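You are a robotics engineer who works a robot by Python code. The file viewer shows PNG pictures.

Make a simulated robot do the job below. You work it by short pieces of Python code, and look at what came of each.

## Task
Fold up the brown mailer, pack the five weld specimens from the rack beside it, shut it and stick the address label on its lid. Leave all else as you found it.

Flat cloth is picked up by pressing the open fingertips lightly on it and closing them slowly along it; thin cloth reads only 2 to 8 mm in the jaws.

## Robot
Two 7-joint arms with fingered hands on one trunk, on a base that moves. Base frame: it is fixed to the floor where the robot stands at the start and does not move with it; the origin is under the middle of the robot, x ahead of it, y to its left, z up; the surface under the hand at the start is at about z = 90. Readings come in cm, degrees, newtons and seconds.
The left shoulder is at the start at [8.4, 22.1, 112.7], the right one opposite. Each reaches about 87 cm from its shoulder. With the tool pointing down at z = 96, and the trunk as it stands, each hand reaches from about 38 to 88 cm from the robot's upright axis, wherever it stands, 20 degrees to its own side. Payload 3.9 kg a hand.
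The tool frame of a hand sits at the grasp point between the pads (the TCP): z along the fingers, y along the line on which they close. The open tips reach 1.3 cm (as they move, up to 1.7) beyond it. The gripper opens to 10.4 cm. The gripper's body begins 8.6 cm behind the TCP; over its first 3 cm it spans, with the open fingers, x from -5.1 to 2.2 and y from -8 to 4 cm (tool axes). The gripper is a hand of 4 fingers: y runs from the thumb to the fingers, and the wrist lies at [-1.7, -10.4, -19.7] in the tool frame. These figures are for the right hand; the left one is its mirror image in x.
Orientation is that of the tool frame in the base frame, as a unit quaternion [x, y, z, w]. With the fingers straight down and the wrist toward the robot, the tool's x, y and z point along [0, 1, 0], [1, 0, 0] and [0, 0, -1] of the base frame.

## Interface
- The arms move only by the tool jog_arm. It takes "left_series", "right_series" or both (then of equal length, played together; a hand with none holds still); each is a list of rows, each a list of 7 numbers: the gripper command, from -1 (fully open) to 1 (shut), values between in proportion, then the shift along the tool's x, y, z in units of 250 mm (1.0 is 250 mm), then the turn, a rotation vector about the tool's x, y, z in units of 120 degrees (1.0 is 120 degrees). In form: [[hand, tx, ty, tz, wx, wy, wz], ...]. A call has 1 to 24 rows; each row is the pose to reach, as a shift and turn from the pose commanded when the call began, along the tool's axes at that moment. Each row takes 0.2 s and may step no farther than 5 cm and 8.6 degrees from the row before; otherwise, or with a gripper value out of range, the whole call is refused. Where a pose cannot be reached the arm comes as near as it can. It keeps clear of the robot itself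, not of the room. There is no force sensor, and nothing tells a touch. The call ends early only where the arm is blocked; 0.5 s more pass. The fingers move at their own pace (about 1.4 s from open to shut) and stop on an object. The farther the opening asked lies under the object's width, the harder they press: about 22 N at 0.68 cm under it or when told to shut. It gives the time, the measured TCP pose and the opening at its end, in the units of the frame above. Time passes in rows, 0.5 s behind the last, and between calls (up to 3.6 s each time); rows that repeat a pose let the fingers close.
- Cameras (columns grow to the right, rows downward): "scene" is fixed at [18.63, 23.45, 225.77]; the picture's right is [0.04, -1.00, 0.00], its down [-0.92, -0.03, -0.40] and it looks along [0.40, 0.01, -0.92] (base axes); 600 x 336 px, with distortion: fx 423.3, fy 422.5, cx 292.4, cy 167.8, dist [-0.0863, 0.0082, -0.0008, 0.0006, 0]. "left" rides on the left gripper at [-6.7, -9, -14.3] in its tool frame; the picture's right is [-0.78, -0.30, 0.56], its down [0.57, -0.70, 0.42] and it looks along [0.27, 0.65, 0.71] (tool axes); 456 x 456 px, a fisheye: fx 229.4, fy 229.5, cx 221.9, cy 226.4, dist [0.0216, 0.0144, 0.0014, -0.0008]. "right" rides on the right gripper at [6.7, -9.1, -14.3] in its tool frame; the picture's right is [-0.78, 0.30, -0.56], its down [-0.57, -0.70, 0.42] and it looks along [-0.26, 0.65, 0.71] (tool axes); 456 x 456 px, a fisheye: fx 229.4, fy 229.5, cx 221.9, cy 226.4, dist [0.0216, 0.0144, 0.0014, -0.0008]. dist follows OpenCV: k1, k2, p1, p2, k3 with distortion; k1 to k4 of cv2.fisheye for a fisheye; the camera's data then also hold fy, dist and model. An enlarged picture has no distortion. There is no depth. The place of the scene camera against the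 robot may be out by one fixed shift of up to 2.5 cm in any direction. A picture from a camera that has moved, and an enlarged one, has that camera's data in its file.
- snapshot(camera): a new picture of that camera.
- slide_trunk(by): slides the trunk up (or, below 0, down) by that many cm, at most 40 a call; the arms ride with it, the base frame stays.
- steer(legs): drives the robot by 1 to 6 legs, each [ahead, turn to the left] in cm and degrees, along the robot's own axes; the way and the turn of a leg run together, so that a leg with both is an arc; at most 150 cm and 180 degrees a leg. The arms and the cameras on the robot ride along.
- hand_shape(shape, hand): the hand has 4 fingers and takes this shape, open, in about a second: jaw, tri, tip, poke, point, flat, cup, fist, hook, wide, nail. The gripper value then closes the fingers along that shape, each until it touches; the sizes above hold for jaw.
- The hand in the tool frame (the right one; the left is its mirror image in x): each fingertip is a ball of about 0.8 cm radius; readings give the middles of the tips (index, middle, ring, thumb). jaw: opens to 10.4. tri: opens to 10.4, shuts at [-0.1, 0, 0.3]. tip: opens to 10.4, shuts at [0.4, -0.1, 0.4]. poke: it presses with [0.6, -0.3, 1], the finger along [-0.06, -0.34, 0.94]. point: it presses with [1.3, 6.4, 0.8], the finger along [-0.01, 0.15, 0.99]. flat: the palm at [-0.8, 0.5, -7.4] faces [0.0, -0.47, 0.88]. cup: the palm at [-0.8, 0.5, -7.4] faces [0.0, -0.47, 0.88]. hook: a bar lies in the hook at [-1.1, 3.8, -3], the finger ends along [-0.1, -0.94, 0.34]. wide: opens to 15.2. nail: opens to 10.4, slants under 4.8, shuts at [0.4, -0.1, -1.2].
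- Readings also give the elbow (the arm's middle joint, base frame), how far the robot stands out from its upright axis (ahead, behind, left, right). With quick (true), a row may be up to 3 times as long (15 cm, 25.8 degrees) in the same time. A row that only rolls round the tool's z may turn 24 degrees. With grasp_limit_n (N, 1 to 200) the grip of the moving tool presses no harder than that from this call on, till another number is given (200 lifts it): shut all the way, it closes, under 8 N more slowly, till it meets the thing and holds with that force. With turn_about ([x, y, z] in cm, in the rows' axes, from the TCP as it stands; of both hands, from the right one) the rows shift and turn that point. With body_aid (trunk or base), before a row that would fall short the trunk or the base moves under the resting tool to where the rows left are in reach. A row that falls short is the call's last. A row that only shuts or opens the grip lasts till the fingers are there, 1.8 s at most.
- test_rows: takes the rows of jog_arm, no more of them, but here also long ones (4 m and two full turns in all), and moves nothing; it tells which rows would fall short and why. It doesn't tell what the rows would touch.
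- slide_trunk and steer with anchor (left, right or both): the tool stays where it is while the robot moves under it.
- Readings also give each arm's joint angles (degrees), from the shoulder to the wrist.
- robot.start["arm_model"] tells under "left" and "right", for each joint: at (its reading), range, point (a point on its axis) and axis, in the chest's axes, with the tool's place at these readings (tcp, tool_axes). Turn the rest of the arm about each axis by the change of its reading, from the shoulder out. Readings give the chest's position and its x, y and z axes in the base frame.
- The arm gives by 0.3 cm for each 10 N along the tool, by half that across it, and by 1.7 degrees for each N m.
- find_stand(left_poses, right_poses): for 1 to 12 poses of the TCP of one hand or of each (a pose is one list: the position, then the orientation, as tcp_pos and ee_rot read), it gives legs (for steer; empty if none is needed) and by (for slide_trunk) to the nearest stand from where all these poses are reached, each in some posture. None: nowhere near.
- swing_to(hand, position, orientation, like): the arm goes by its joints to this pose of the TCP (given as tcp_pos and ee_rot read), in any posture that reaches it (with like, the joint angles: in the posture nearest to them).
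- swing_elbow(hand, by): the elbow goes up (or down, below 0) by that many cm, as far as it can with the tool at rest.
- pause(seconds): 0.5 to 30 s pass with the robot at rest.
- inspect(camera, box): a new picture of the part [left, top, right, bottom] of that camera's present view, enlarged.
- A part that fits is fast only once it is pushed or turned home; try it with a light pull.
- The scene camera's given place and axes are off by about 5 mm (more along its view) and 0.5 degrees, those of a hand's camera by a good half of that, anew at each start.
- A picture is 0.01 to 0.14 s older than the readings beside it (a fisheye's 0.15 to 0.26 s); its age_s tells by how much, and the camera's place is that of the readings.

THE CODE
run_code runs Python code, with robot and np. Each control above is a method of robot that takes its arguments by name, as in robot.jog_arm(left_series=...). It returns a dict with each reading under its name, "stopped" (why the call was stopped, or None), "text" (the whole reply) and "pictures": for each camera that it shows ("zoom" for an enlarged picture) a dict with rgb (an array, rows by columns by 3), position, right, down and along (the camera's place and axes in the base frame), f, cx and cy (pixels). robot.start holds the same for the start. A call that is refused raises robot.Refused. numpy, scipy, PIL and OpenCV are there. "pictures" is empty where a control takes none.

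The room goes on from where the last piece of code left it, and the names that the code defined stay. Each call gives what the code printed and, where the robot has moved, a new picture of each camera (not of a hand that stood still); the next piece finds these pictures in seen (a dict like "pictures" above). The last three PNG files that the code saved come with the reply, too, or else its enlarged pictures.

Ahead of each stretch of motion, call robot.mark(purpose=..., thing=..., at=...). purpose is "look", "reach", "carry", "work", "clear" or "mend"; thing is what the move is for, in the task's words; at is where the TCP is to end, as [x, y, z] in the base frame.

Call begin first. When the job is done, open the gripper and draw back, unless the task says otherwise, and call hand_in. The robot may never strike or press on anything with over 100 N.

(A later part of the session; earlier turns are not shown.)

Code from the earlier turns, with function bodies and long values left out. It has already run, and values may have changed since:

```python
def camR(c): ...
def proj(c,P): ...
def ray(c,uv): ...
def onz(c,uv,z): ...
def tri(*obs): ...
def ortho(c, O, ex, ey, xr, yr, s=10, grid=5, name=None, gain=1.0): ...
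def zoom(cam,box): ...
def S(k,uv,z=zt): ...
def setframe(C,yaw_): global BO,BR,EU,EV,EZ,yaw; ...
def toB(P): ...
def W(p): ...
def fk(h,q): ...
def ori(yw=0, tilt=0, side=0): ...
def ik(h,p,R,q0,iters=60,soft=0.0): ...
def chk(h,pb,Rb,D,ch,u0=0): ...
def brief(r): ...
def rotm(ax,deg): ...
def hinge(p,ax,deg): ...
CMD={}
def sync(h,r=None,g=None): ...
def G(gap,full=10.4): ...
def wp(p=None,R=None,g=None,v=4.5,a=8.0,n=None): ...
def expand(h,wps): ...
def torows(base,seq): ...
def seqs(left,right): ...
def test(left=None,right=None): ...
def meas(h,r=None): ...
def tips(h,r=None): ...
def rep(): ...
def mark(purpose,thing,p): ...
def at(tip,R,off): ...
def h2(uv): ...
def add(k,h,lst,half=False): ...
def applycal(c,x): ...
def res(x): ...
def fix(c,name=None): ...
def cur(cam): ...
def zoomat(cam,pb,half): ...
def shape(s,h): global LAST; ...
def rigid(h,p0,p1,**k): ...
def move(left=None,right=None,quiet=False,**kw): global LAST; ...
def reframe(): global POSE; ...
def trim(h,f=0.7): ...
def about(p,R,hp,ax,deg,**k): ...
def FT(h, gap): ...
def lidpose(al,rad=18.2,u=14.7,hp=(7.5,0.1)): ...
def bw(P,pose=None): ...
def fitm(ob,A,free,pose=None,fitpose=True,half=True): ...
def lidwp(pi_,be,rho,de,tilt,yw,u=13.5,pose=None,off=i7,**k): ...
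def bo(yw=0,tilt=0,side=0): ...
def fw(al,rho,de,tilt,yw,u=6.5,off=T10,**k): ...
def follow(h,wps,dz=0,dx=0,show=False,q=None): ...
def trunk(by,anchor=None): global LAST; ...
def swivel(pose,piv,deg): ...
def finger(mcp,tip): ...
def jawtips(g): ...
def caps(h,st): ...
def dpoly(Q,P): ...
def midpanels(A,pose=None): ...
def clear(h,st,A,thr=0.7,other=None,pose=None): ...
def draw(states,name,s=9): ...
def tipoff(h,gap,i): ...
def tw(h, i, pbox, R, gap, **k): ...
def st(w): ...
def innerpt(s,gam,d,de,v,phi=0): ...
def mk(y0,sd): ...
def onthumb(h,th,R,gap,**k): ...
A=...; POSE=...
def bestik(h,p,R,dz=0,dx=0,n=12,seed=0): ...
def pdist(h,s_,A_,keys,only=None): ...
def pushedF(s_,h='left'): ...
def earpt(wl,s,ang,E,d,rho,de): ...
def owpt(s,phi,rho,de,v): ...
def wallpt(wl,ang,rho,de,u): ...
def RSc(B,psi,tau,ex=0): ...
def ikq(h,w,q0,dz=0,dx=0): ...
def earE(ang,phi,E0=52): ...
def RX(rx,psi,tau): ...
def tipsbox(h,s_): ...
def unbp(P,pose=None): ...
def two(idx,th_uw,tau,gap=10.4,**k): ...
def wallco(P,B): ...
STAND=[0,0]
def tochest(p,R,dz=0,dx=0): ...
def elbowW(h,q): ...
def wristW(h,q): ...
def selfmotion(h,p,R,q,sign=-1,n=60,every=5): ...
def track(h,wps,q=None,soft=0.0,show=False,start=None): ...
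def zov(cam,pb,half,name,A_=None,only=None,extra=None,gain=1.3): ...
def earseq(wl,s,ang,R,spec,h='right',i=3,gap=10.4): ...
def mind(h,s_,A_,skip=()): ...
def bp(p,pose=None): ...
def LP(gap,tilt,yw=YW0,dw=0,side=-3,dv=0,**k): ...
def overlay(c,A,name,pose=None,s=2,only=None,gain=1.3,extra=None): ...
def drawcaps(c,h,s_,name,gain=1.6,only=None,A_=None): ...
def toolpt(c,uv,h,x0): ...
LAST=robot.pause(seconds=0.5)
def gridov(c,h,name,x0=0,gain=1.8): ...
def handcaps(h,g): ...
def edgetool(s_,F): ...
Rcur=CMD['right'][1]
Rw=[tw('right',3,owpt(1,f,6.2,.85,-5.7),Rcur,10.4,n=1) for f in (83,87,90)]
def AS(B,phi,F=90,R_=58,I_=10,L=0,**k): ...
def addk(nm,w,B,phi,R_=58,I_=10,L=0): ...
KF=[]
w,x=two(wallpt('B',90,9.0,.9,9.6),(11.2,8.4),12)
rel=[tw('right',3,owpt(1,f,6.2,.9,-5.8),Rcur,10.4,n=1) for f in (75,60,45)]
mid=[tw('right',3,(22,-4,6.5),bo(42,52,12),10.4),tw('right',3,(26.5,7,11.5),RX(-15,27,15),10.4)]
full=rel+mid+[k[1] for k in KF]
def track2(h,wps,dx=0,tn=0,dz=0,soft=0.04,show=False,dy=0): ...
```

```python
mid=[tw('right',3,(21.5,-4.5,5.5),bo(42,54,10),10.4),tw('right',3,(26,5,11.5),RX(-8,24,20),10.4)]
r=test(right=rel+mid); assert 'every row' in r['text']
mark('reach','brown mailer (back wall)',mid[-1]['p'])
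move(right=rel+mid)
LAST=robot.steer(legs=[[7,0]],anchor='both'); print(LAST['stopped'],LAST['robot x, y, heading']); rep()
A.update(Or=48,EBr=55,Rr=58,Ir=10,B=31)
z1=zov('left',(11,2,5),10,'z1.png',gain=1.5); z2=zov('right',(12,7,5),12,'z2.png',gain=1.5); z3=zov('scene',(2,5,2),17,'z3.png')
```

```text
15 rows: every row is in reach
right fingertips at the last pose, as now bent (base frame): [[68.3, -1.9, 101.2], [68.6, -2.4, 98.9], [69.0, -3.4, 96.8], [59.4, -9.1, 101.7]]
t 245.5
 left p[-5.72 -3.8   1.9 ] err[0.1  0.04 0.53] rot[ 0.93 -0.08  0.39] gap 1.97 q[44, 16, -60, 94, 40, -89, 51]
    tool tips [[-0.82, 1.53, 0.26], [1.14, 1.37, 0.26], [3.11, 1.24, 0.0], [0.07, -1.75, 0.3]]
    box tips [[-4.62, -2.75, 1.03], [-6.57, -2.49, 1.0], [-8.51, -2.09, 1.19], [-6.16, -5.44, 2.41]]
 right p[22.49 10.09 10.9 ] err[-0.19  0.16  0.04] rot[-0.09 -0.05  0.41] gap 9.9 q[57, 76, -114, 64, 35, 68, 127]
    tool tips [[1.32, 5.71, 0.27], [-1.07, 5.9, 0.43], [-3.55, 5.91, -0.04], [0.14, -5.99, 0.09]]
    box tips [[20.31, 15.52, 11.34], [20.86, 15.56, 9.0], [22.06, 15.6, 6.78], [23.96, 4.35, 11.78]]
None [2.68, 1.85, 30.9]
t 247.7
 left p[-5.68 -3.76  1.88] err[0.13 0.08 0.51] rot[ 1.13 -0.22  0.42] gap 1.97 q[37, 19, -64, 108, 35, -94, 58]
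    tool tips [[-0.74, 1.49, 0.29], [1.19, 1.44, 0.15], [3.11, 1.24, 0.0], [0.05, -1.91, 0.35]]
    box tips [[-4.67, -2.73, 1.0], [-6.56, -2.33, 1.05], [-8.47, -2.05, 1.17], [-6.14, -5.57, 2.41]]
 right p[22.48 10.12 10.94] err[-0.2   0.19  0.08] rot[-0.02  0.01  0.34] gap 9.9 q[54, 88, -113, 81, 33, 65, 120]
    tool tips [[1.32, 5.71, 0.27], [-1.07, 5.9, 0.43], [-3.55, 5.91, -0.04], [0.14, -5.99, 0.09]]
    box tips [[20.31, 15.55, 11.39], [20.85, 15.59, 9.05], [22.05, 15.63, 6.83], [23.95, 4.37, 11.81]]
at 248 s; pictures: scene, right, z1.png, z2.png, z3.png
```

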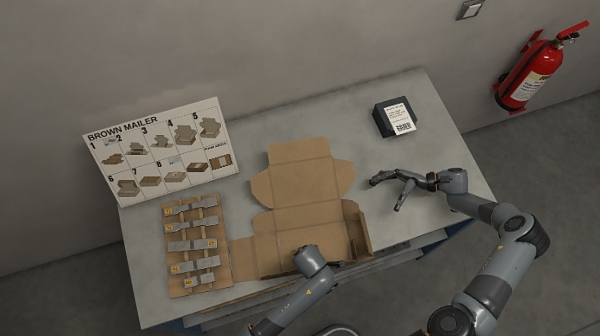

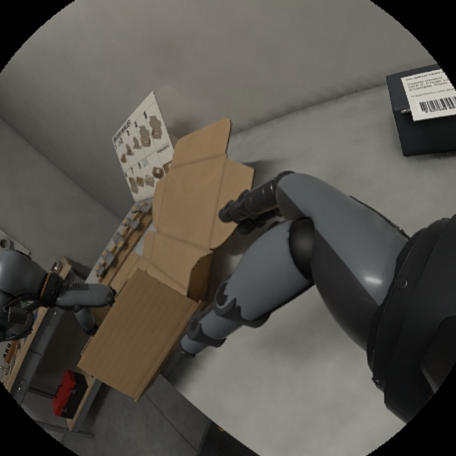

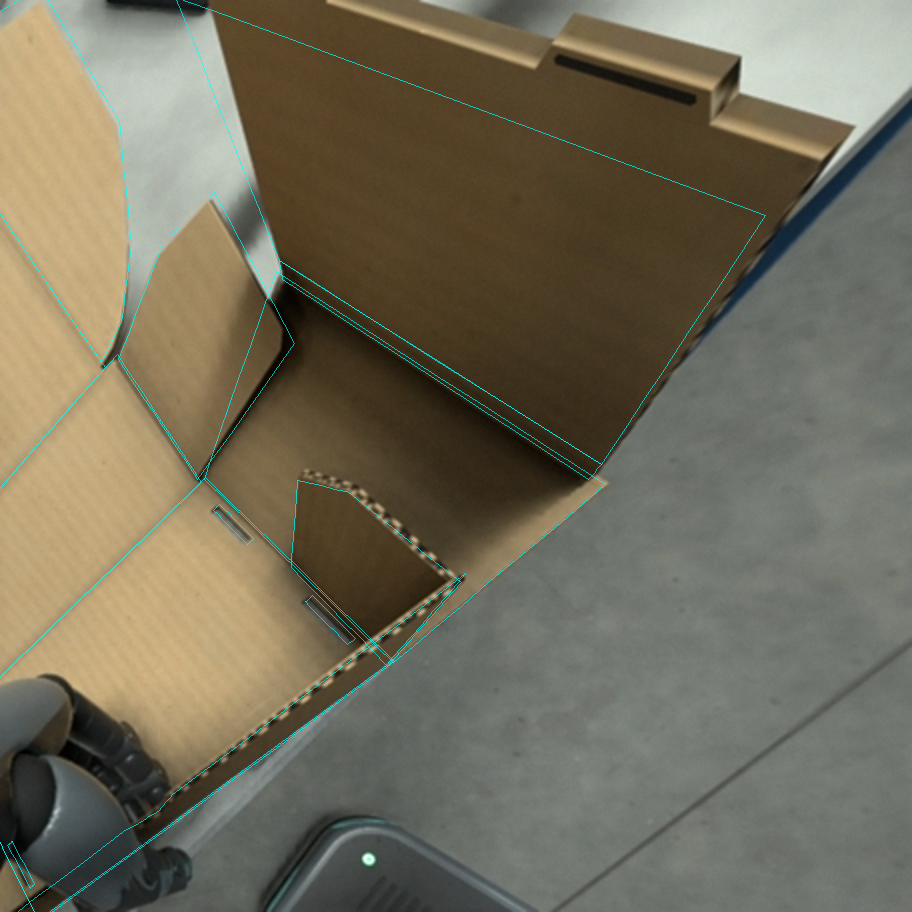

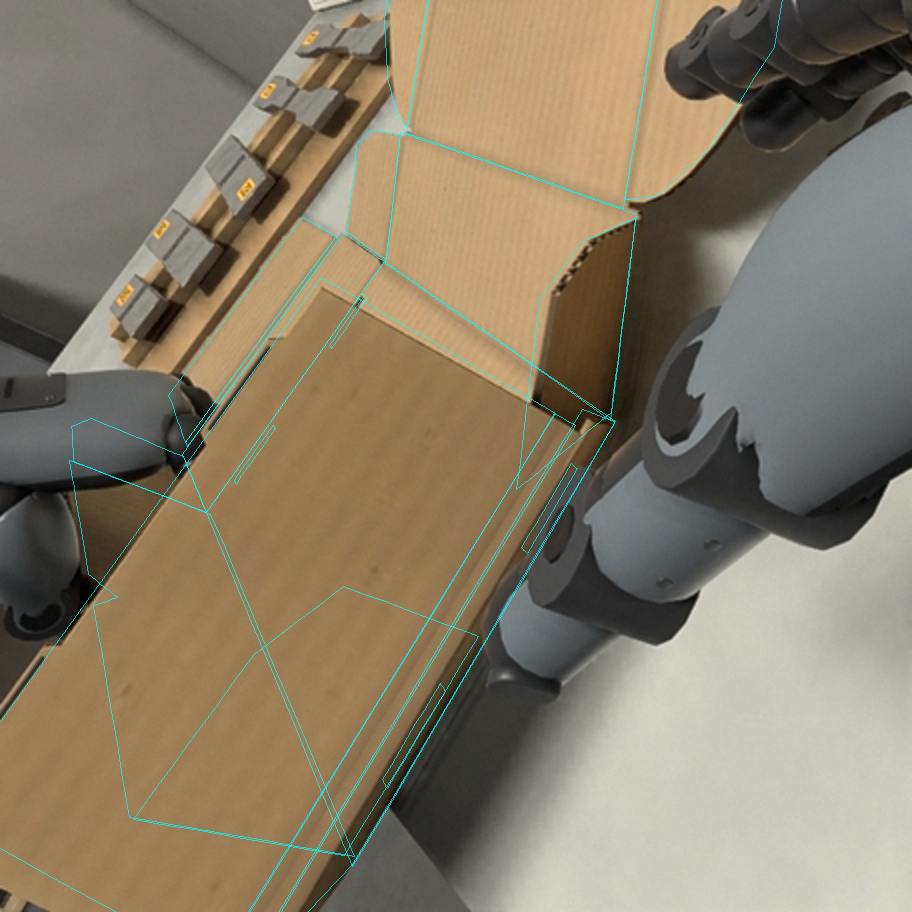

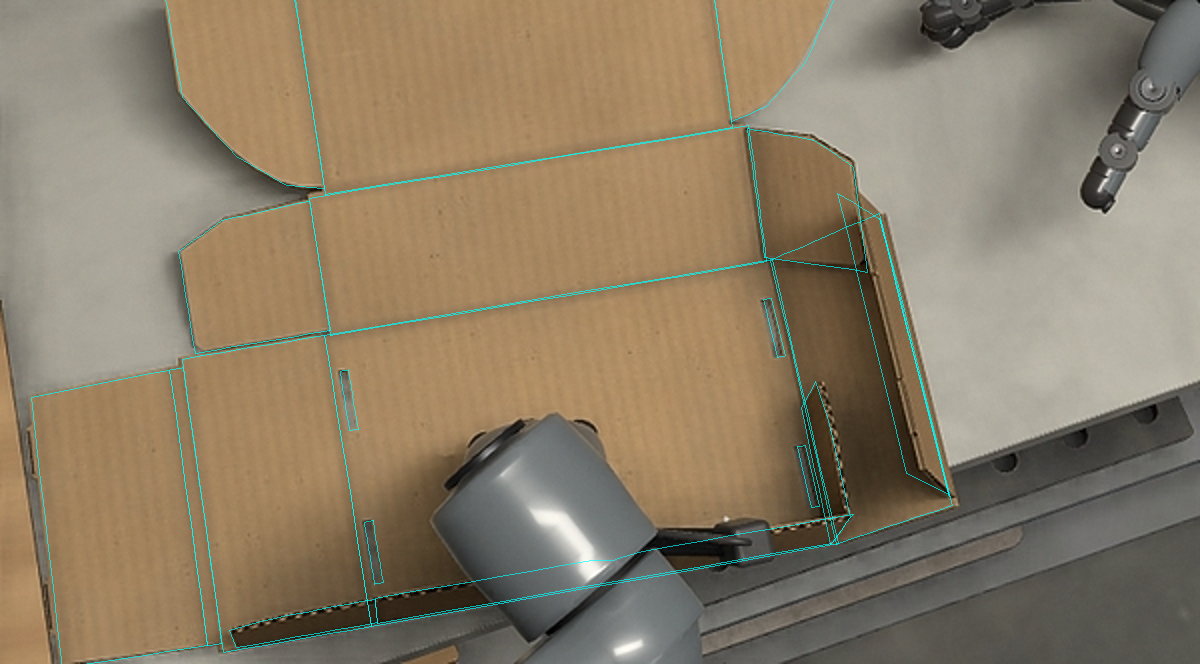

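```python
ob=[(z3,'slotr1',None,(773,328)),(z3,'slotl1',None,(348,400)),(z3,'slotl-1',None,(373,552)),(z1,'slotr1',None,(231,525)),(z1,'slotr-1',None,(329,620)),
    (z1,'Ir',1,(818,159)),(z3,'Ir',1,(921,468)),(z3,'Ir',2,(855,190)),(z2,'Ir',2,(321,289)),(z1,'Or',1,(601,483)),(z3,'Or',1,(952,504)),(z3,'Or',2,(882,213)),(z2,'Or',2,(585,416)),
    (z1,'EBr',2,(209,202)),(z3,'EBr',2,(852,161)),(z2,'EBr',2,(553,293)),(z2,'EBr',4,(638,219)),(z3,'EBl',2,(180,253)),(z2,'Dr',0,(630,202)),(z1,'Dr',4,(42,3)),(z1,'F',2,(457,578)),(z1,'EFr',2,(302,474))]
ps,A2=fitm(ob,A,['B','F','EBr','EFr','Or','Rr','Ir','L'])
POSE[:]=ps; A.update(A2)
B0=A['B']; RR_,II_=A['Rr'],A['Ir']
def addk(nm,w,B,phi,R_=None,I_=None,L=0):
    s_=st(w); T=tipsbox('right',s_); A_=AS(B,phi,R_=RR_ if R_ is None else R_,I_=II_ if I_ is None else I_,L=L); KF.append((nm,w,A_))
    print(nm,'B',B,'phi',phi,'E',A_['EBr'],'fing(u,rho,de)',wallco(T[:3],B),'thumb',np.round(T[3],1),'\n    ',clear('right',s_,A_,1.1,other=CMD['left']))
KF=[]
addk('K0',tw('right',0,wallpt('B',B0,13.6,1.75,20),RX(-39,29,14),10.4),B0,48,L=A['L'])
addk('K1',tw('right',0,wallpt('B',B0,13.6,1.75,10.4),RX(-39,29,14),10.4),B0,48,L=A['L'])
w,x=two(wallpt('B',44,12.2,.9,10.3),(18.0,10),13); print(x); addk('K2',w,44,48)
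w,x=two(wallpt('B',56,11,.9,10.3),(18.6,7.4),12); print(x); addk('K2b',w,56,48)
w,x=two(wallpt('B',65,10.2,.9,10.2),(18.0,4.4),12); print(x); addk('K3',w,65,48)
w,x=two(wallpt('B',69,10.0,.9,10.1),owpt(1,48,6.2,.9,0)[[0,2]],12); print(x); addk('K3b',w,69,48)
w,x=two(wallpt('B',77,9.6,.9,10),owpt(1,58,6.3,.9,0)[[0,2]],12); print(x); addk('K4',w,77,58)
w,x=two(wallpt('B',90,9.0,.9,9.6),owpt(1,72,6.6,.9,0)[[0,2]],12); print(x); addk('K5',w,90,72)
print(track2('right',[k[1] for k in KF])); r=test(right=[k[1] for k in KF])
```

```text
pose [-2.6   3.3  -9.01] {'B': 28.8, 'F': 90.5, 'EBr': 53.8, 'EFr': 86.1, 'Or': 46.6, 'Rr': 38.6, 'Ir': 27.1, 'L': -1.1} res [0.01 0.03 0.04 0.06 0.04 0.15 0.1  0.09 0.21 0.14 0.1  0.08 0.11 0.16 0.07 0.06 0.11 0.17 0.08 0.03 0.12 0.05]
K0 B 28.8 phi 48 E 52.0 fing(u,rho,de) [[20.0, 13.6, 1.7], [20.5, 11.6, 2.8], [21.3, 9.8, 4.1]] thumb [26.3 11.7 10.7] 
     ringP/table:0.0 ringM/table:0.1 ringT/table:0.2 palm/table:1.1
K1 B 28.8 phi 48 E 52.0 fing(u,rho,de) [[10.4, 13.6, 1.8], [10.9, 11.6, 2.8], [11.7, 9.8, 4.1]] thumb [16.7 11.7 10.7] 
     ringP/table:0.0 ringM/table:0.1 ringT/table:0.2 idxT/L:0.7 idxT/Dr:0.7 idxP/Dr:0.8 palm/Dr:0.9 idxM/Dr:1.1 palm/table:1.1
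[-19.93  37.58]
K2 B 44 phi 48 E 56.0 fing(u,rho,de) [[10.3, 12.2, 0.9], [10.7, 10.3, 2.1], [11.4, 8.6, 3.6]] thumb [18.   7.9 10. ] 
     idxT/L:-0.0 idxT/Dr:0.1 idxM/Dr:0.5 idxM/L:0.9 idxP/Dr:0.9 palm/Dr:1.0
[ 1.44 41.57]
K2b B 56 phi 48 E 61.5 fing(u,rho,de) [[10.3, 11.0, 0.9], [10.6, 9.4, 2.4], [11.3, 7.9, 4.2]] thumb [18.6  5.8  7.4] 
     idxT/L:-0.0 idxT/Dr:0.1 idxM/Dr:0.5 idxM/L:0.8 idxP/Dr:1.0 palm/Dr:1.0
[23.22 38.3 ]
K3 B 65 phi 48 E 67.5 fing(u,rho,de) [[10.2, 10.2, 0.9], [10.6, 8.9, 2.8], [11.3, 7.8, 4.8]] thumb [18.   4.7  4.4] 
     idxT/L:-0.0 idxT/Dr:0.1 idxM/Dr:0.2 idxP/Dr:0.2 palm/Dr:0.4 idxM/L:0.6 thT/Or:0.8 thT/Rr:0.8
[23.63 30.57]
K3b B 69 phi 48 E 70.0 fing(u,rho,de) [[10.1, 10.0, 0.9], [10.5, 8.6, 2.6], [11.3, 7.3, 4.5]] thumb [16.6  3.2  4.1] 
     idxP/Dr:-0.1 thT/Or:-0.0 idxT/L:-0.0 idxT/Dr:0.1 idxM/Dr:0.1 thT/Rr:0.3 thI/Rr:0.5 thI/Or:0.5 idxM/L:0.5
[18.24 27.1 ]
K4 B 77 phi 58 E 80.5 fing(u,rho,de) [[10.0, 9.6, 0.9], [10.4, 7.8, 2.2], [11.2, 6.1, 3.8]] thumb [15.9  1.   5. ] 
     thT/Or:-0.0 idxT/L:-0.0 idxP/Dr:0.0 idxT/Dr:0.1 idxM/Dr:0.2 thT/Rr:0.4 idxM/L:0.5 thI/Rr:0.9 thI/Or:0.9
[10.25 22.73]
K5 B 90 phi 72 E 89.0 fing(u,rho,de) [[9.6, 9.0, 0.9], [10.0, 6.8, 1.5], [10.9, 4.7, 2.2]] thumb [14.7 -2.1  6.1] 
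     thT/Or:-0.0 idxT/L:-0.0 idxP/Dr:0.1 idxT/Dr:0.2 thT/Rr:0.3 idxM/Dr:0.3 idxM/L:0.4 midT/B:0.6 midT/L:0.7
[39, 38, 35, 27, 19, 8, 6, 6, 6, 13, 20, 27, 34, 38, 39, 43, 46, 49, 56, 54, 49, 44]
21 rows: every row is in reach
right fingertips at the last pose, as now bent (base frame): [[58.8, 7.3, 99.1], [59.6, 7.2, 97.0], [60.5, 6.5, 94.8], [49.9, 0.3, 96.3]]
at 248 s; pictures: scene
```

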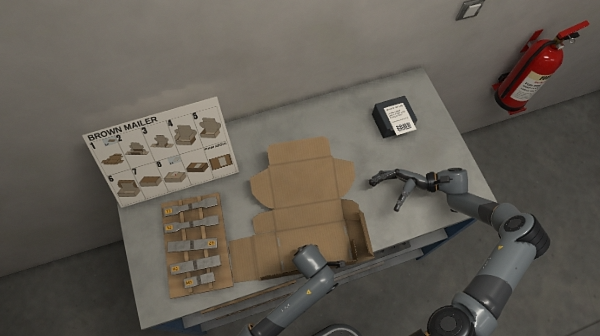

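```python
K_old=KF; KF=[]
addk('K0',tw('right',0,wallpt('B',B0,15.3,1.7,19.5),RX(-38,25,14),10.4),B0,47,L=A['L'])
addk('K1',tw('right',0,wallpt('B',B0,15.3,1.6,14.3),RX(-38,25,14),10.4,v=3),B0,47,L=A['L'])
addk('K1b',tw('right',0,wallpt('B',37,13.8,0.9,11.7),RX(-30,31,14),10.4,v=2),37,47)
w,x=two(wallpt('B',46,12.2,.9,10.3),(18.1,9.8),13,v=2); print(x); addk('K2',w,46,47)
w,x=two(wallpt('B',56,11,.9,10.3),(18.7,7.4),12,v=2); print(x); addk('K2b',w,56,47)
seq=[k[1] for k in KF]
for s_ in expand('right',seq[:1]): print(clear('right',s_,A,1.0),end=' | ')
print(track2('right',seq)); r=test(right=seq)
```

```text
K0 B 28.8 phi 47 E 52.0 fing(u,rho,de) [[19.5, 15.3, 1.7], [20.0, 13.3, 2.8], [20.9, 11.5, 4.0]] thumb [25.1 12.7 11.6] 
     ringM/table:1.0 ringP/table:1.1
K1 B 28.8 phi 47 E 52.0 fing(u,rho,de) [[14.3, 15.3, 1.6], [14.8, 13.3, 2.7], [15.7, 11.5, 3.9]] thumb [19.9 12.7 11.7] 
     idxT/Dr:0.5 idxM/Dr:0.8
K1b B 37 phi 47 E 52.5 fing(u,rho,de) [[11.7, 13.8, 0.9], [12.2, 11.9, 2.0], [13.0, 10.0, 3.3]] thumb [18.3  9.9 11.7] 
     idxT/Dr:-0.0 idxM/Dr:0.4 idxT/L:0.5 idxP/Dr:0.5
[-16.75  38.21]
K2 B 46 phi 47 E 56.0 fing(u,rho,de) [[10.3, 12.2, 0.9], [10.7, 10.4, 2.2], [11.4, 8.6, 3.7]] thumb [18.1  7.6  9.8] 
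     idxT/L:-0.0 idxT/Dr:0.1 idxM/Dr:0.5 idxM/L:0.9 idxP/Dr:1.0 palm/Dr:1.0
[ 1.45 42.24]
K2b B 56 phi 47 E 61.0 fing(u,rho,de) [[10.3, 11.0, 0.9], [10.6, 9.4, 2.4], [11.3, 7.9, 4.2]] thumb [18.7  5.9  7.4] 
     idxT/L:-0.0 idxT/Dr:0.1 idxM/Dr:0.5 idxM/L:0.8 idxP/Dr:1.0 palm/Dr:1.1
 |  |  |  |  | [39, 38, 35, 27, 19, 10, 11, 12, 17, 22, 29, 35, 36, 37, 37]
14 rows: every row is in reach
right fingertips at the last pose, as now bent (base frame): [[65.0, 7.9, 98.8], [65.5, 7.8, 96.5], [66.3, 7.3, 94.3], [58.6, -1.9, 97.6]]
at 248 s; pictures: scene
```

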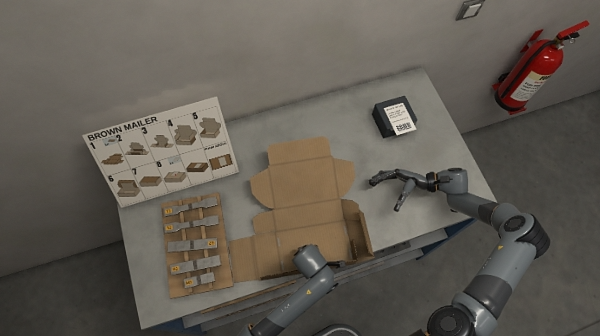

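```python
mark('reach','brown mailer (back wall)',seq[1]['p'])
move(right=seq[:2],quiet=True)
mark('work','brown mailer (raise back wall)',seq[-1]['p'])
move(right=seq[2:])
A.update(B=55,EBr=61,L=2)
z1=zov('left',(11,4,6),10,'z1.png',gain=1.5); z2=zov('right',(13,6,6),10,'z2.png',gain=1.7); z3=zov('scene',(3,5,3),17,'z3.png')
```

```text
t 251.2
 left p[-5.69 -3.72  2.22] err[0.12 0.11 0.85] rot[ 1.51 -0.21  0.23] gap 1.99 q[37, 19, -63, 108, 35, -94, 58]
    tool tips [[-0.81, 1.64, 0.44], [1.06, 1.64, 0.37], [3.11, 1.24, 0.0], [0.01, -1.79, 0.29]]
    box tips [[-4.58, -2.65, 1.15], [-6.41, -2.23, 1.12], [-8.48, -2.0, 1.52], [-6.09, -5.41, 2.74]]
 right p[13.65 11.46  7.48] err[-0.09  0.13 -0.12] rot[-0.39 -0.2   0.24] gap 9.98 q[53, 66, -110, 61, 29, 78, 117]
    tool tips [[1.23, 6.02, 0.14], [-1.07, 5.9, 0.43], [-3.55, 5.91, -0.04], [-0.01, -5.99, 0.1]]
    box tips [[10.0, 16.24, 8.71], [10.24, 16.29, 6.41], [11.07, 16.88, 4.1], [16.88, 6.41, 7.38]]
at 251 s; pictures: scene, right, z1.png, z2.png, z3.png
```

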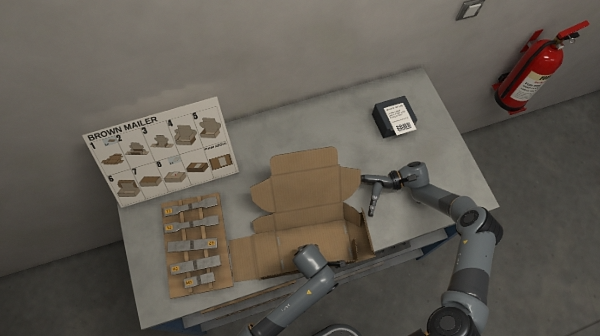

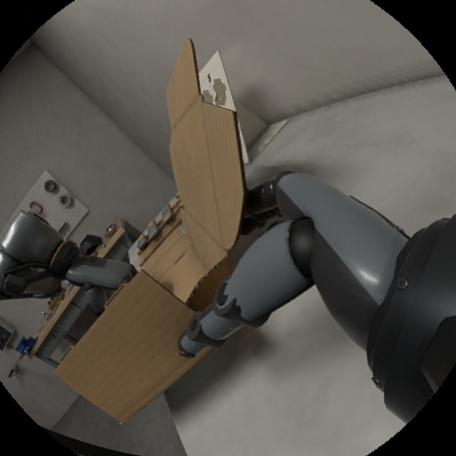

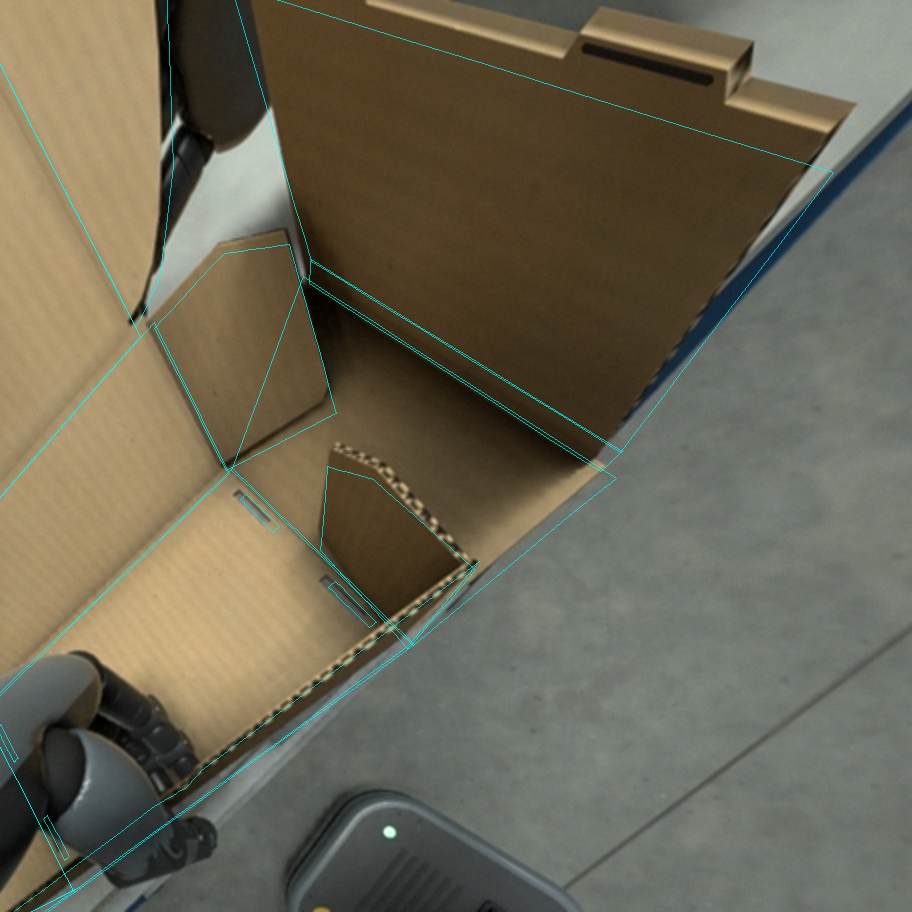

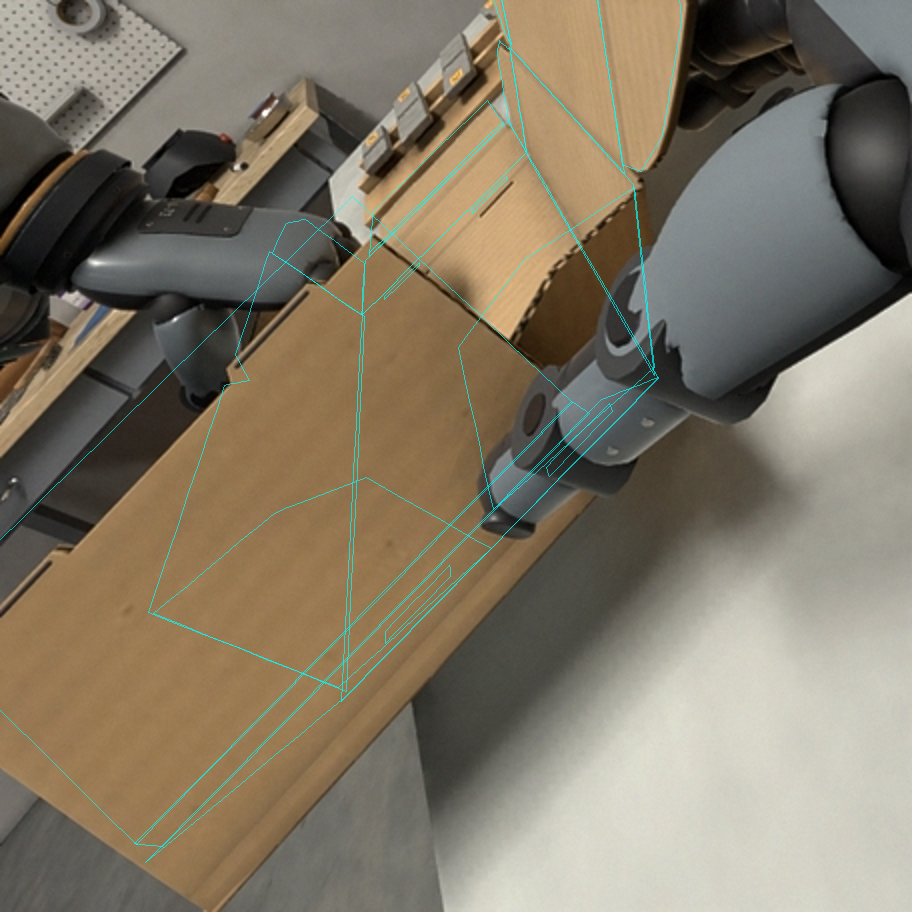

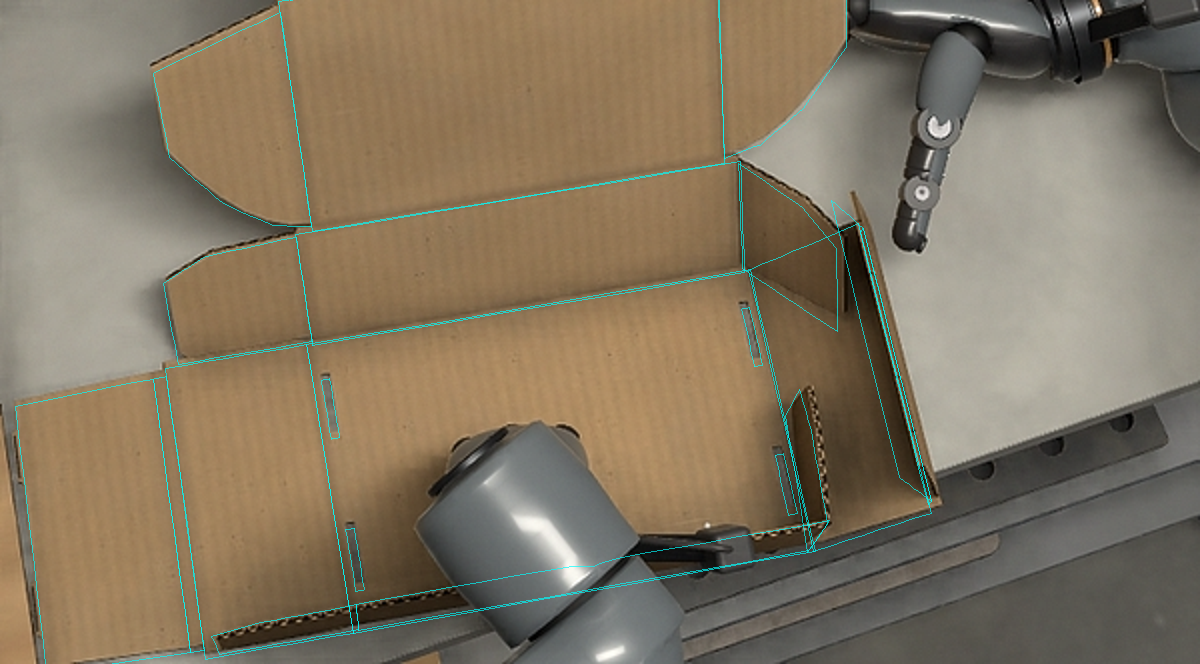

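```python
ob=[(z3,'slotr1',None,(750,331)),(z3,'slotr-1',None,(785,478)),(z3,'slotl1',None,(330,402)),(z3,'slotl-1',None,(355,552)),(z1,'slotr1',None,(252,507)),(z1,'slotr-1',None,(346,598)),(z2,'slotl1',None,(497,200)),
    (z1,'Ir',1,(829,133)),(z3,'Ir',2,(852,192)),(z2,'Ir',2,(374,237)),(z1,'Or',1,(603,464)),(z3,'Or',1,(936,506)),
    (z1,'EBr',2,(284,232)),(z1,'EBr',3,(221,244)),(z2,'EBr',4,(638,187)),(z3,'EBr',4,(740,158)),(z3,'EBl',2,(166,279)),(z1,'F',2,(472,566)),(z1,'EFr',2,(332,447)),(z3,'EFl',2,(218,638)),(z3,'Dl',4,(152,66))]
ps,A2=fitm(ob,A,['B','F','EBr','EFr','Or','Rr','Ir','L'],pose=list(POSE)+[0,0.3])
```

```text
pose [-2.48  3.62 -8.95 -0.66  0.36] {'B': 55.9, 'F': 86.8, 'EBr': 59.3, 'EFr': 84.5, 'Or': 43.6, 'Rr': -33.7, 'Ir': 98.7, 'L': 0.2} res [0.11 0.08 0.08 0.07 0.28 0.14 0.46 0.25 0.08 0.45 0.23 0.11 0.17 0.09 0.23 0.13 0.14 0.3  0.13 0.28 0.05]
at 251 s; pictures: none, as the robot has not moved
```

```python
LAST=robot.pause(seconds=0.5); rep()
A.update(B=55,F=88,EBr=59,Or=44,Rr=38,Ir=20,L=1)
z1=zov('left',(11,2,4),9,'z1.png',gain=1.5); z2=zov('right',(12,6,1),6,'z2.png',gain=2.2); z3=zov('scene',(0,0,2),13,'z3.png')
```

```text
t 251.7
 left p[-5.69 -3.72  2.22] err[0.12 0.11 0.85] rot[ 1.4  -0.24  0.33] gap 1.99 q[37, 19, -63, 108, 35, -94, 58]
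    tool tips [[-0.81, 1.64, 0.44], [1.06, 1.64, 0.37], [3.11, 1.24, 0.0], [0.01, -1.79, 0.29]]
    box tips [[-4.58, -2.65, 1.15], [-6.41, -2.23, 1.11], [-8.48, -2.0, 1.52], [-6.08, -5.41, 2.75]]
 right p[13.66 11.43  7.48] err[-0.08  0.11 -0.12] rot[-0.39 -0.2   0.24] gap 9.77 q[53, 67, -110, 61, 29, 78, 117]
    tool tips [[1.25, 6.14, 0.22], [-1.07, 5.9, 0.43], [-3.55, 5.91, -0.04], [-0.01, -5.99, 0.1]]
    box tips [[9.87, 16.27, 8.72], [10.25, 16.26, 6.41], [11.08, 16.85, 4.1], [16.89, 6.38, 7.38]]
at 252 s; pictures: scene, z1.png, z2.png, z3.png
```

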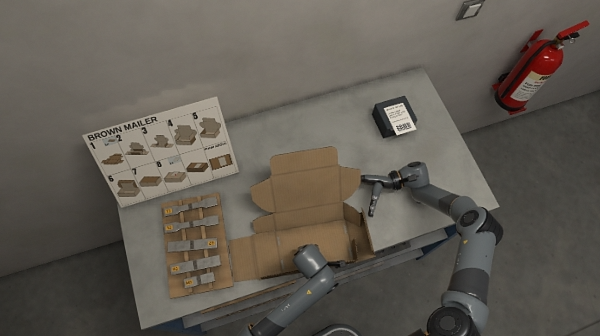

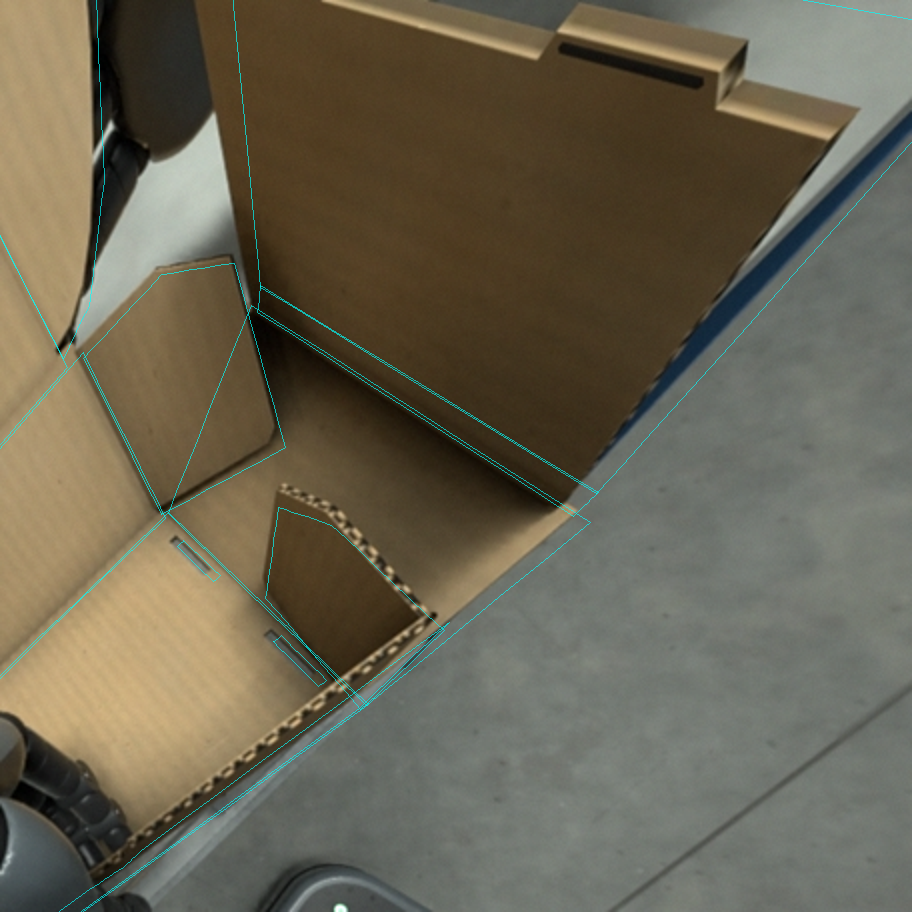

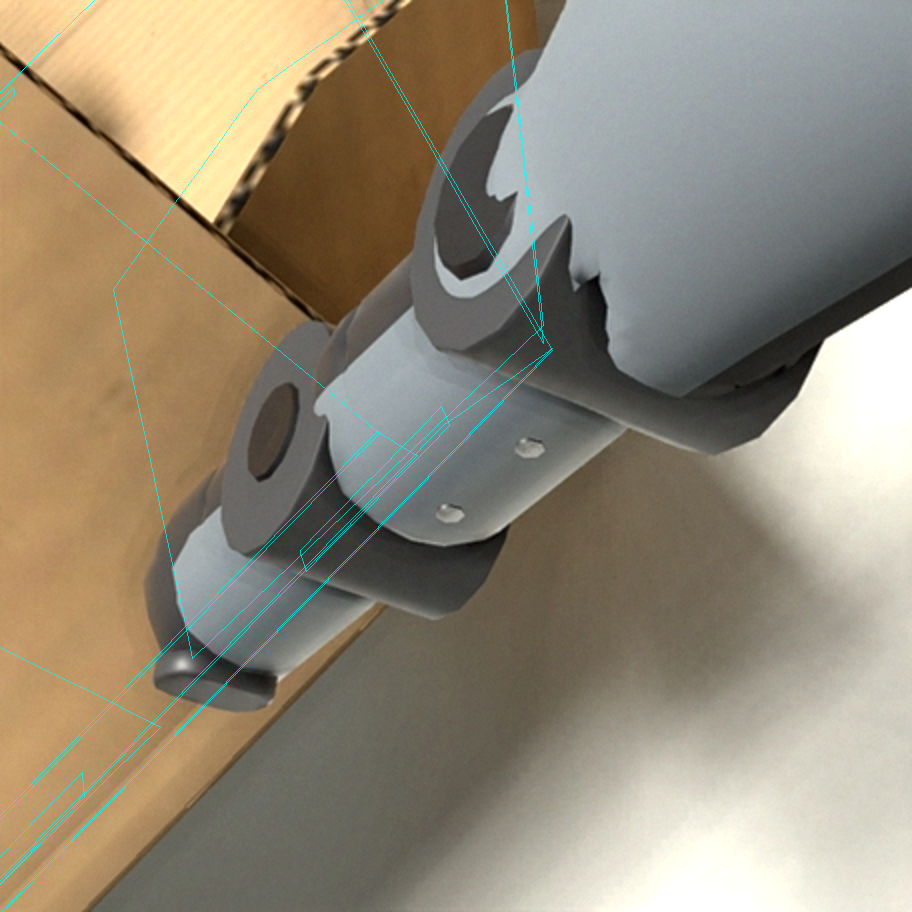

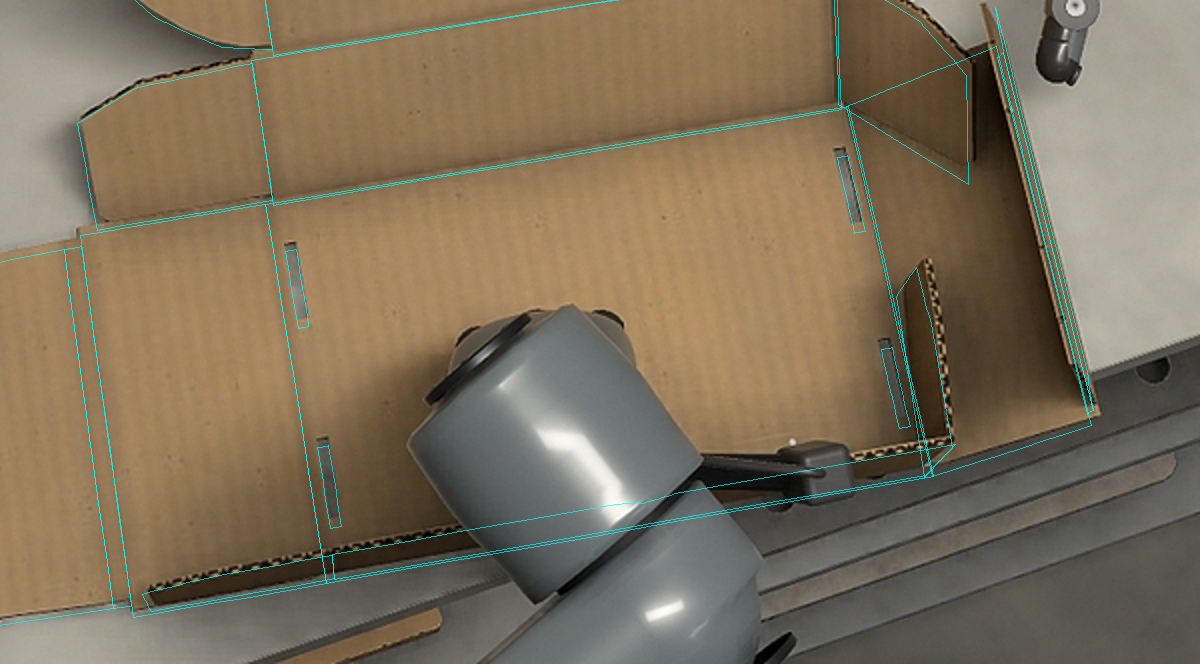

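```python
POSE[:]=[-2.55,3.58,-9.0]; RR_,II_=40,22
KF=[]
w,x=two(wallpt('B',63,10.4,.9,10.2),(18.6,4.6),12,v=2); print(x); addk('K3',w,63,44)
w,x=two(wallpt('B',67,10.0,.9,10.1),owpt(1,44,6.2,.9,0)[[0,2]],12,v=1.5); print(x); addk('K3b',w,67,44)
w,x=two(wallpt('B',74,9.7,.9,10),owpt(1,57,6.3,.9,0)[[0,2]],12,v=1.2); print(x); addk('K4',w,74,57)
w,x=two(wallpt('B',82,9.3,.9,9.8),owpt(1,67,6.4,.9,0)[[0,2]],12,v=1.2); print(x); addk('K4b',w,82,67)
w,x=two(wallpt('B',89,9.0,.9,9.6),owpt(1,74,6.5,.9,0)[[0,2]],12,v=1.0); print(x); addk('K5',w,89,74)
seq=[k[1] for k in KF]
r=test(right=seq); assert 'every row' in r['text']
mark('work','brown mailer (back wall upright, outer wall up)',seq[-1]['p'])
move(right=seq)
A.update(B=87,EBr=87,Or=74,EFr=88,L=8)
z1=zov('left',(10,2,6),10,'z1.png',gain=1.5); z2=zov('right',(12,3,6),10,'z2.png',gain=1.9); z3=zov('scene',(3,3,5),17,'z3.png')
```

```text
[23.33 42.24]
K3 B 63 phi 44 E 63.0 fing(u,rho,de) [[10.2, 10.4, 0.9], [10.5, 9.2, 2.8], [11.2, 8.2, 4.9]] thumb [18.6  5.7  4.6] 
     idxT/L:-0.0 idxT/Dr:0.1 idxM/Dr:0.3 palm/Dr:0.4 idxP/Dr:0.4 idxM/L:0.6 thT/Or:0.7 thT/Rr:0.7 thT/Ir:1.0
[25.38 32.12]
K3b B 67 phi 44 E 66.0 fing(u,rho,de) [[10.1, 10.0, 0.9], [10.5, 8.7, 2.7], [11.2, 7.6, 4.7]] thumb [16.9  3.8  3.8] 
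     idxP/Dr:-0.2 thT/Or:-0.0 idxT/L:-0.0 idxT/Dr:0.1 idxM/Dr:0.1 thT/Rr:0.2 thI/Or:0.4 thI/Rr:0.4 thM/Rr:0.5
[18.31 27.57]
K4 B 74 phi 57 E 78.0 fing(u,rho,de) [[10.0, 9.7, 0.9], [10.4, 8.0, 2.3], [11.2, 6.4, 3.9]] thumb [16.   1.6  4.9] 
     thT/Or:-0.0 idxP/Dr:-0.0 idxT/L:-0.0 idxT/Dr:0.1 idxM/Dr:0.2 thT/Rr:0.4 idxM/L:0.5 thI/Or:0.9 thI/Rr:0.9
[13.42 23.98]
K4b B 82 phi 67 E 85.0 fing(u,rho,de) [[9.8, 9.3, 0.9], [10.2, 7.3, 1.9], [11.0, 5.3, 3.0]] thumb [15.1 -0.5  5.6] 
     thT/Or:-0.0 idxT/L:-0.0 idxP/Dr:-0.0 idxT/Dr:0.2 idxM/Dr:0.2 thT/Rr:0.4 idxM/L:0.5 midT/B:1.0 midT/L:1.0
[10.04 21.47]
K5 B 89 phi 74 E 88.5 fing(u,rho,de) [[9.6, 9.0, 0.9], [10.0, 6.8, 1.5], [10.9, 4.7, 2.2]] thumb [14.5 -2.   6.1] 
     thT/Or:-0.0 idxP/Dr:-0.0 idxT/L:-0.0 idxT/Dr:0.2 idxM/Dr:0.3 thT/Rr:0.3 idxM/L:0.4 midT/B:0.6 midT/L:0.7
11 rows: every row is in reach
right fingertips at the last pose, as now bent (base frame): [[59.6, 7.5, 99.2], [60.0, 7.3, 96.9], [60.9, 6.6, 94.8], [50.2, 0.6, 96.2]]
t 254.4
 left p[-5.71 -3.73  2.22] err[0.11 0.11 0.85] rot[ 1.52 -0.17  0.38] gap 1.99 q[37, 19, -64, 108, 34, -94, 58]
    tool tips [[-0.86, 1.6, 0.39], [1.06, 1.64, 0.37], [3.11, 1.24, 0.0], [0.01, -1.79, 0.29]]
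    box tips [[-4.56, -2.67, 1.21], [-6.42, -2.24, 1.12], [-8.49, -2.01, 1.52], [-6.09, -5.42, 2.74]]
 right p[10.33  5.26  7.12] err[ 0.01  0.17 -0.03] rot[ 0.03 -0.24  0.37] gap 9.9 q[39, 85, -98, 103, 49, 53, 83]
    tool tips [[1.23, 5.63, 0.33], [-1.07, 5.9, 0.43], [-3.55, 5.91, -0.04], [0.12, -6.38, -0.09]]
    box tips [[8.46, 10.35, 9.11], [8.84, 11.08, 6.94], [9.86, 11.7, 4.72], [11.82, -0.88, 6.23]]
at 255 s; pictures: scene, right, z1.png, z2.png, z3.png
```

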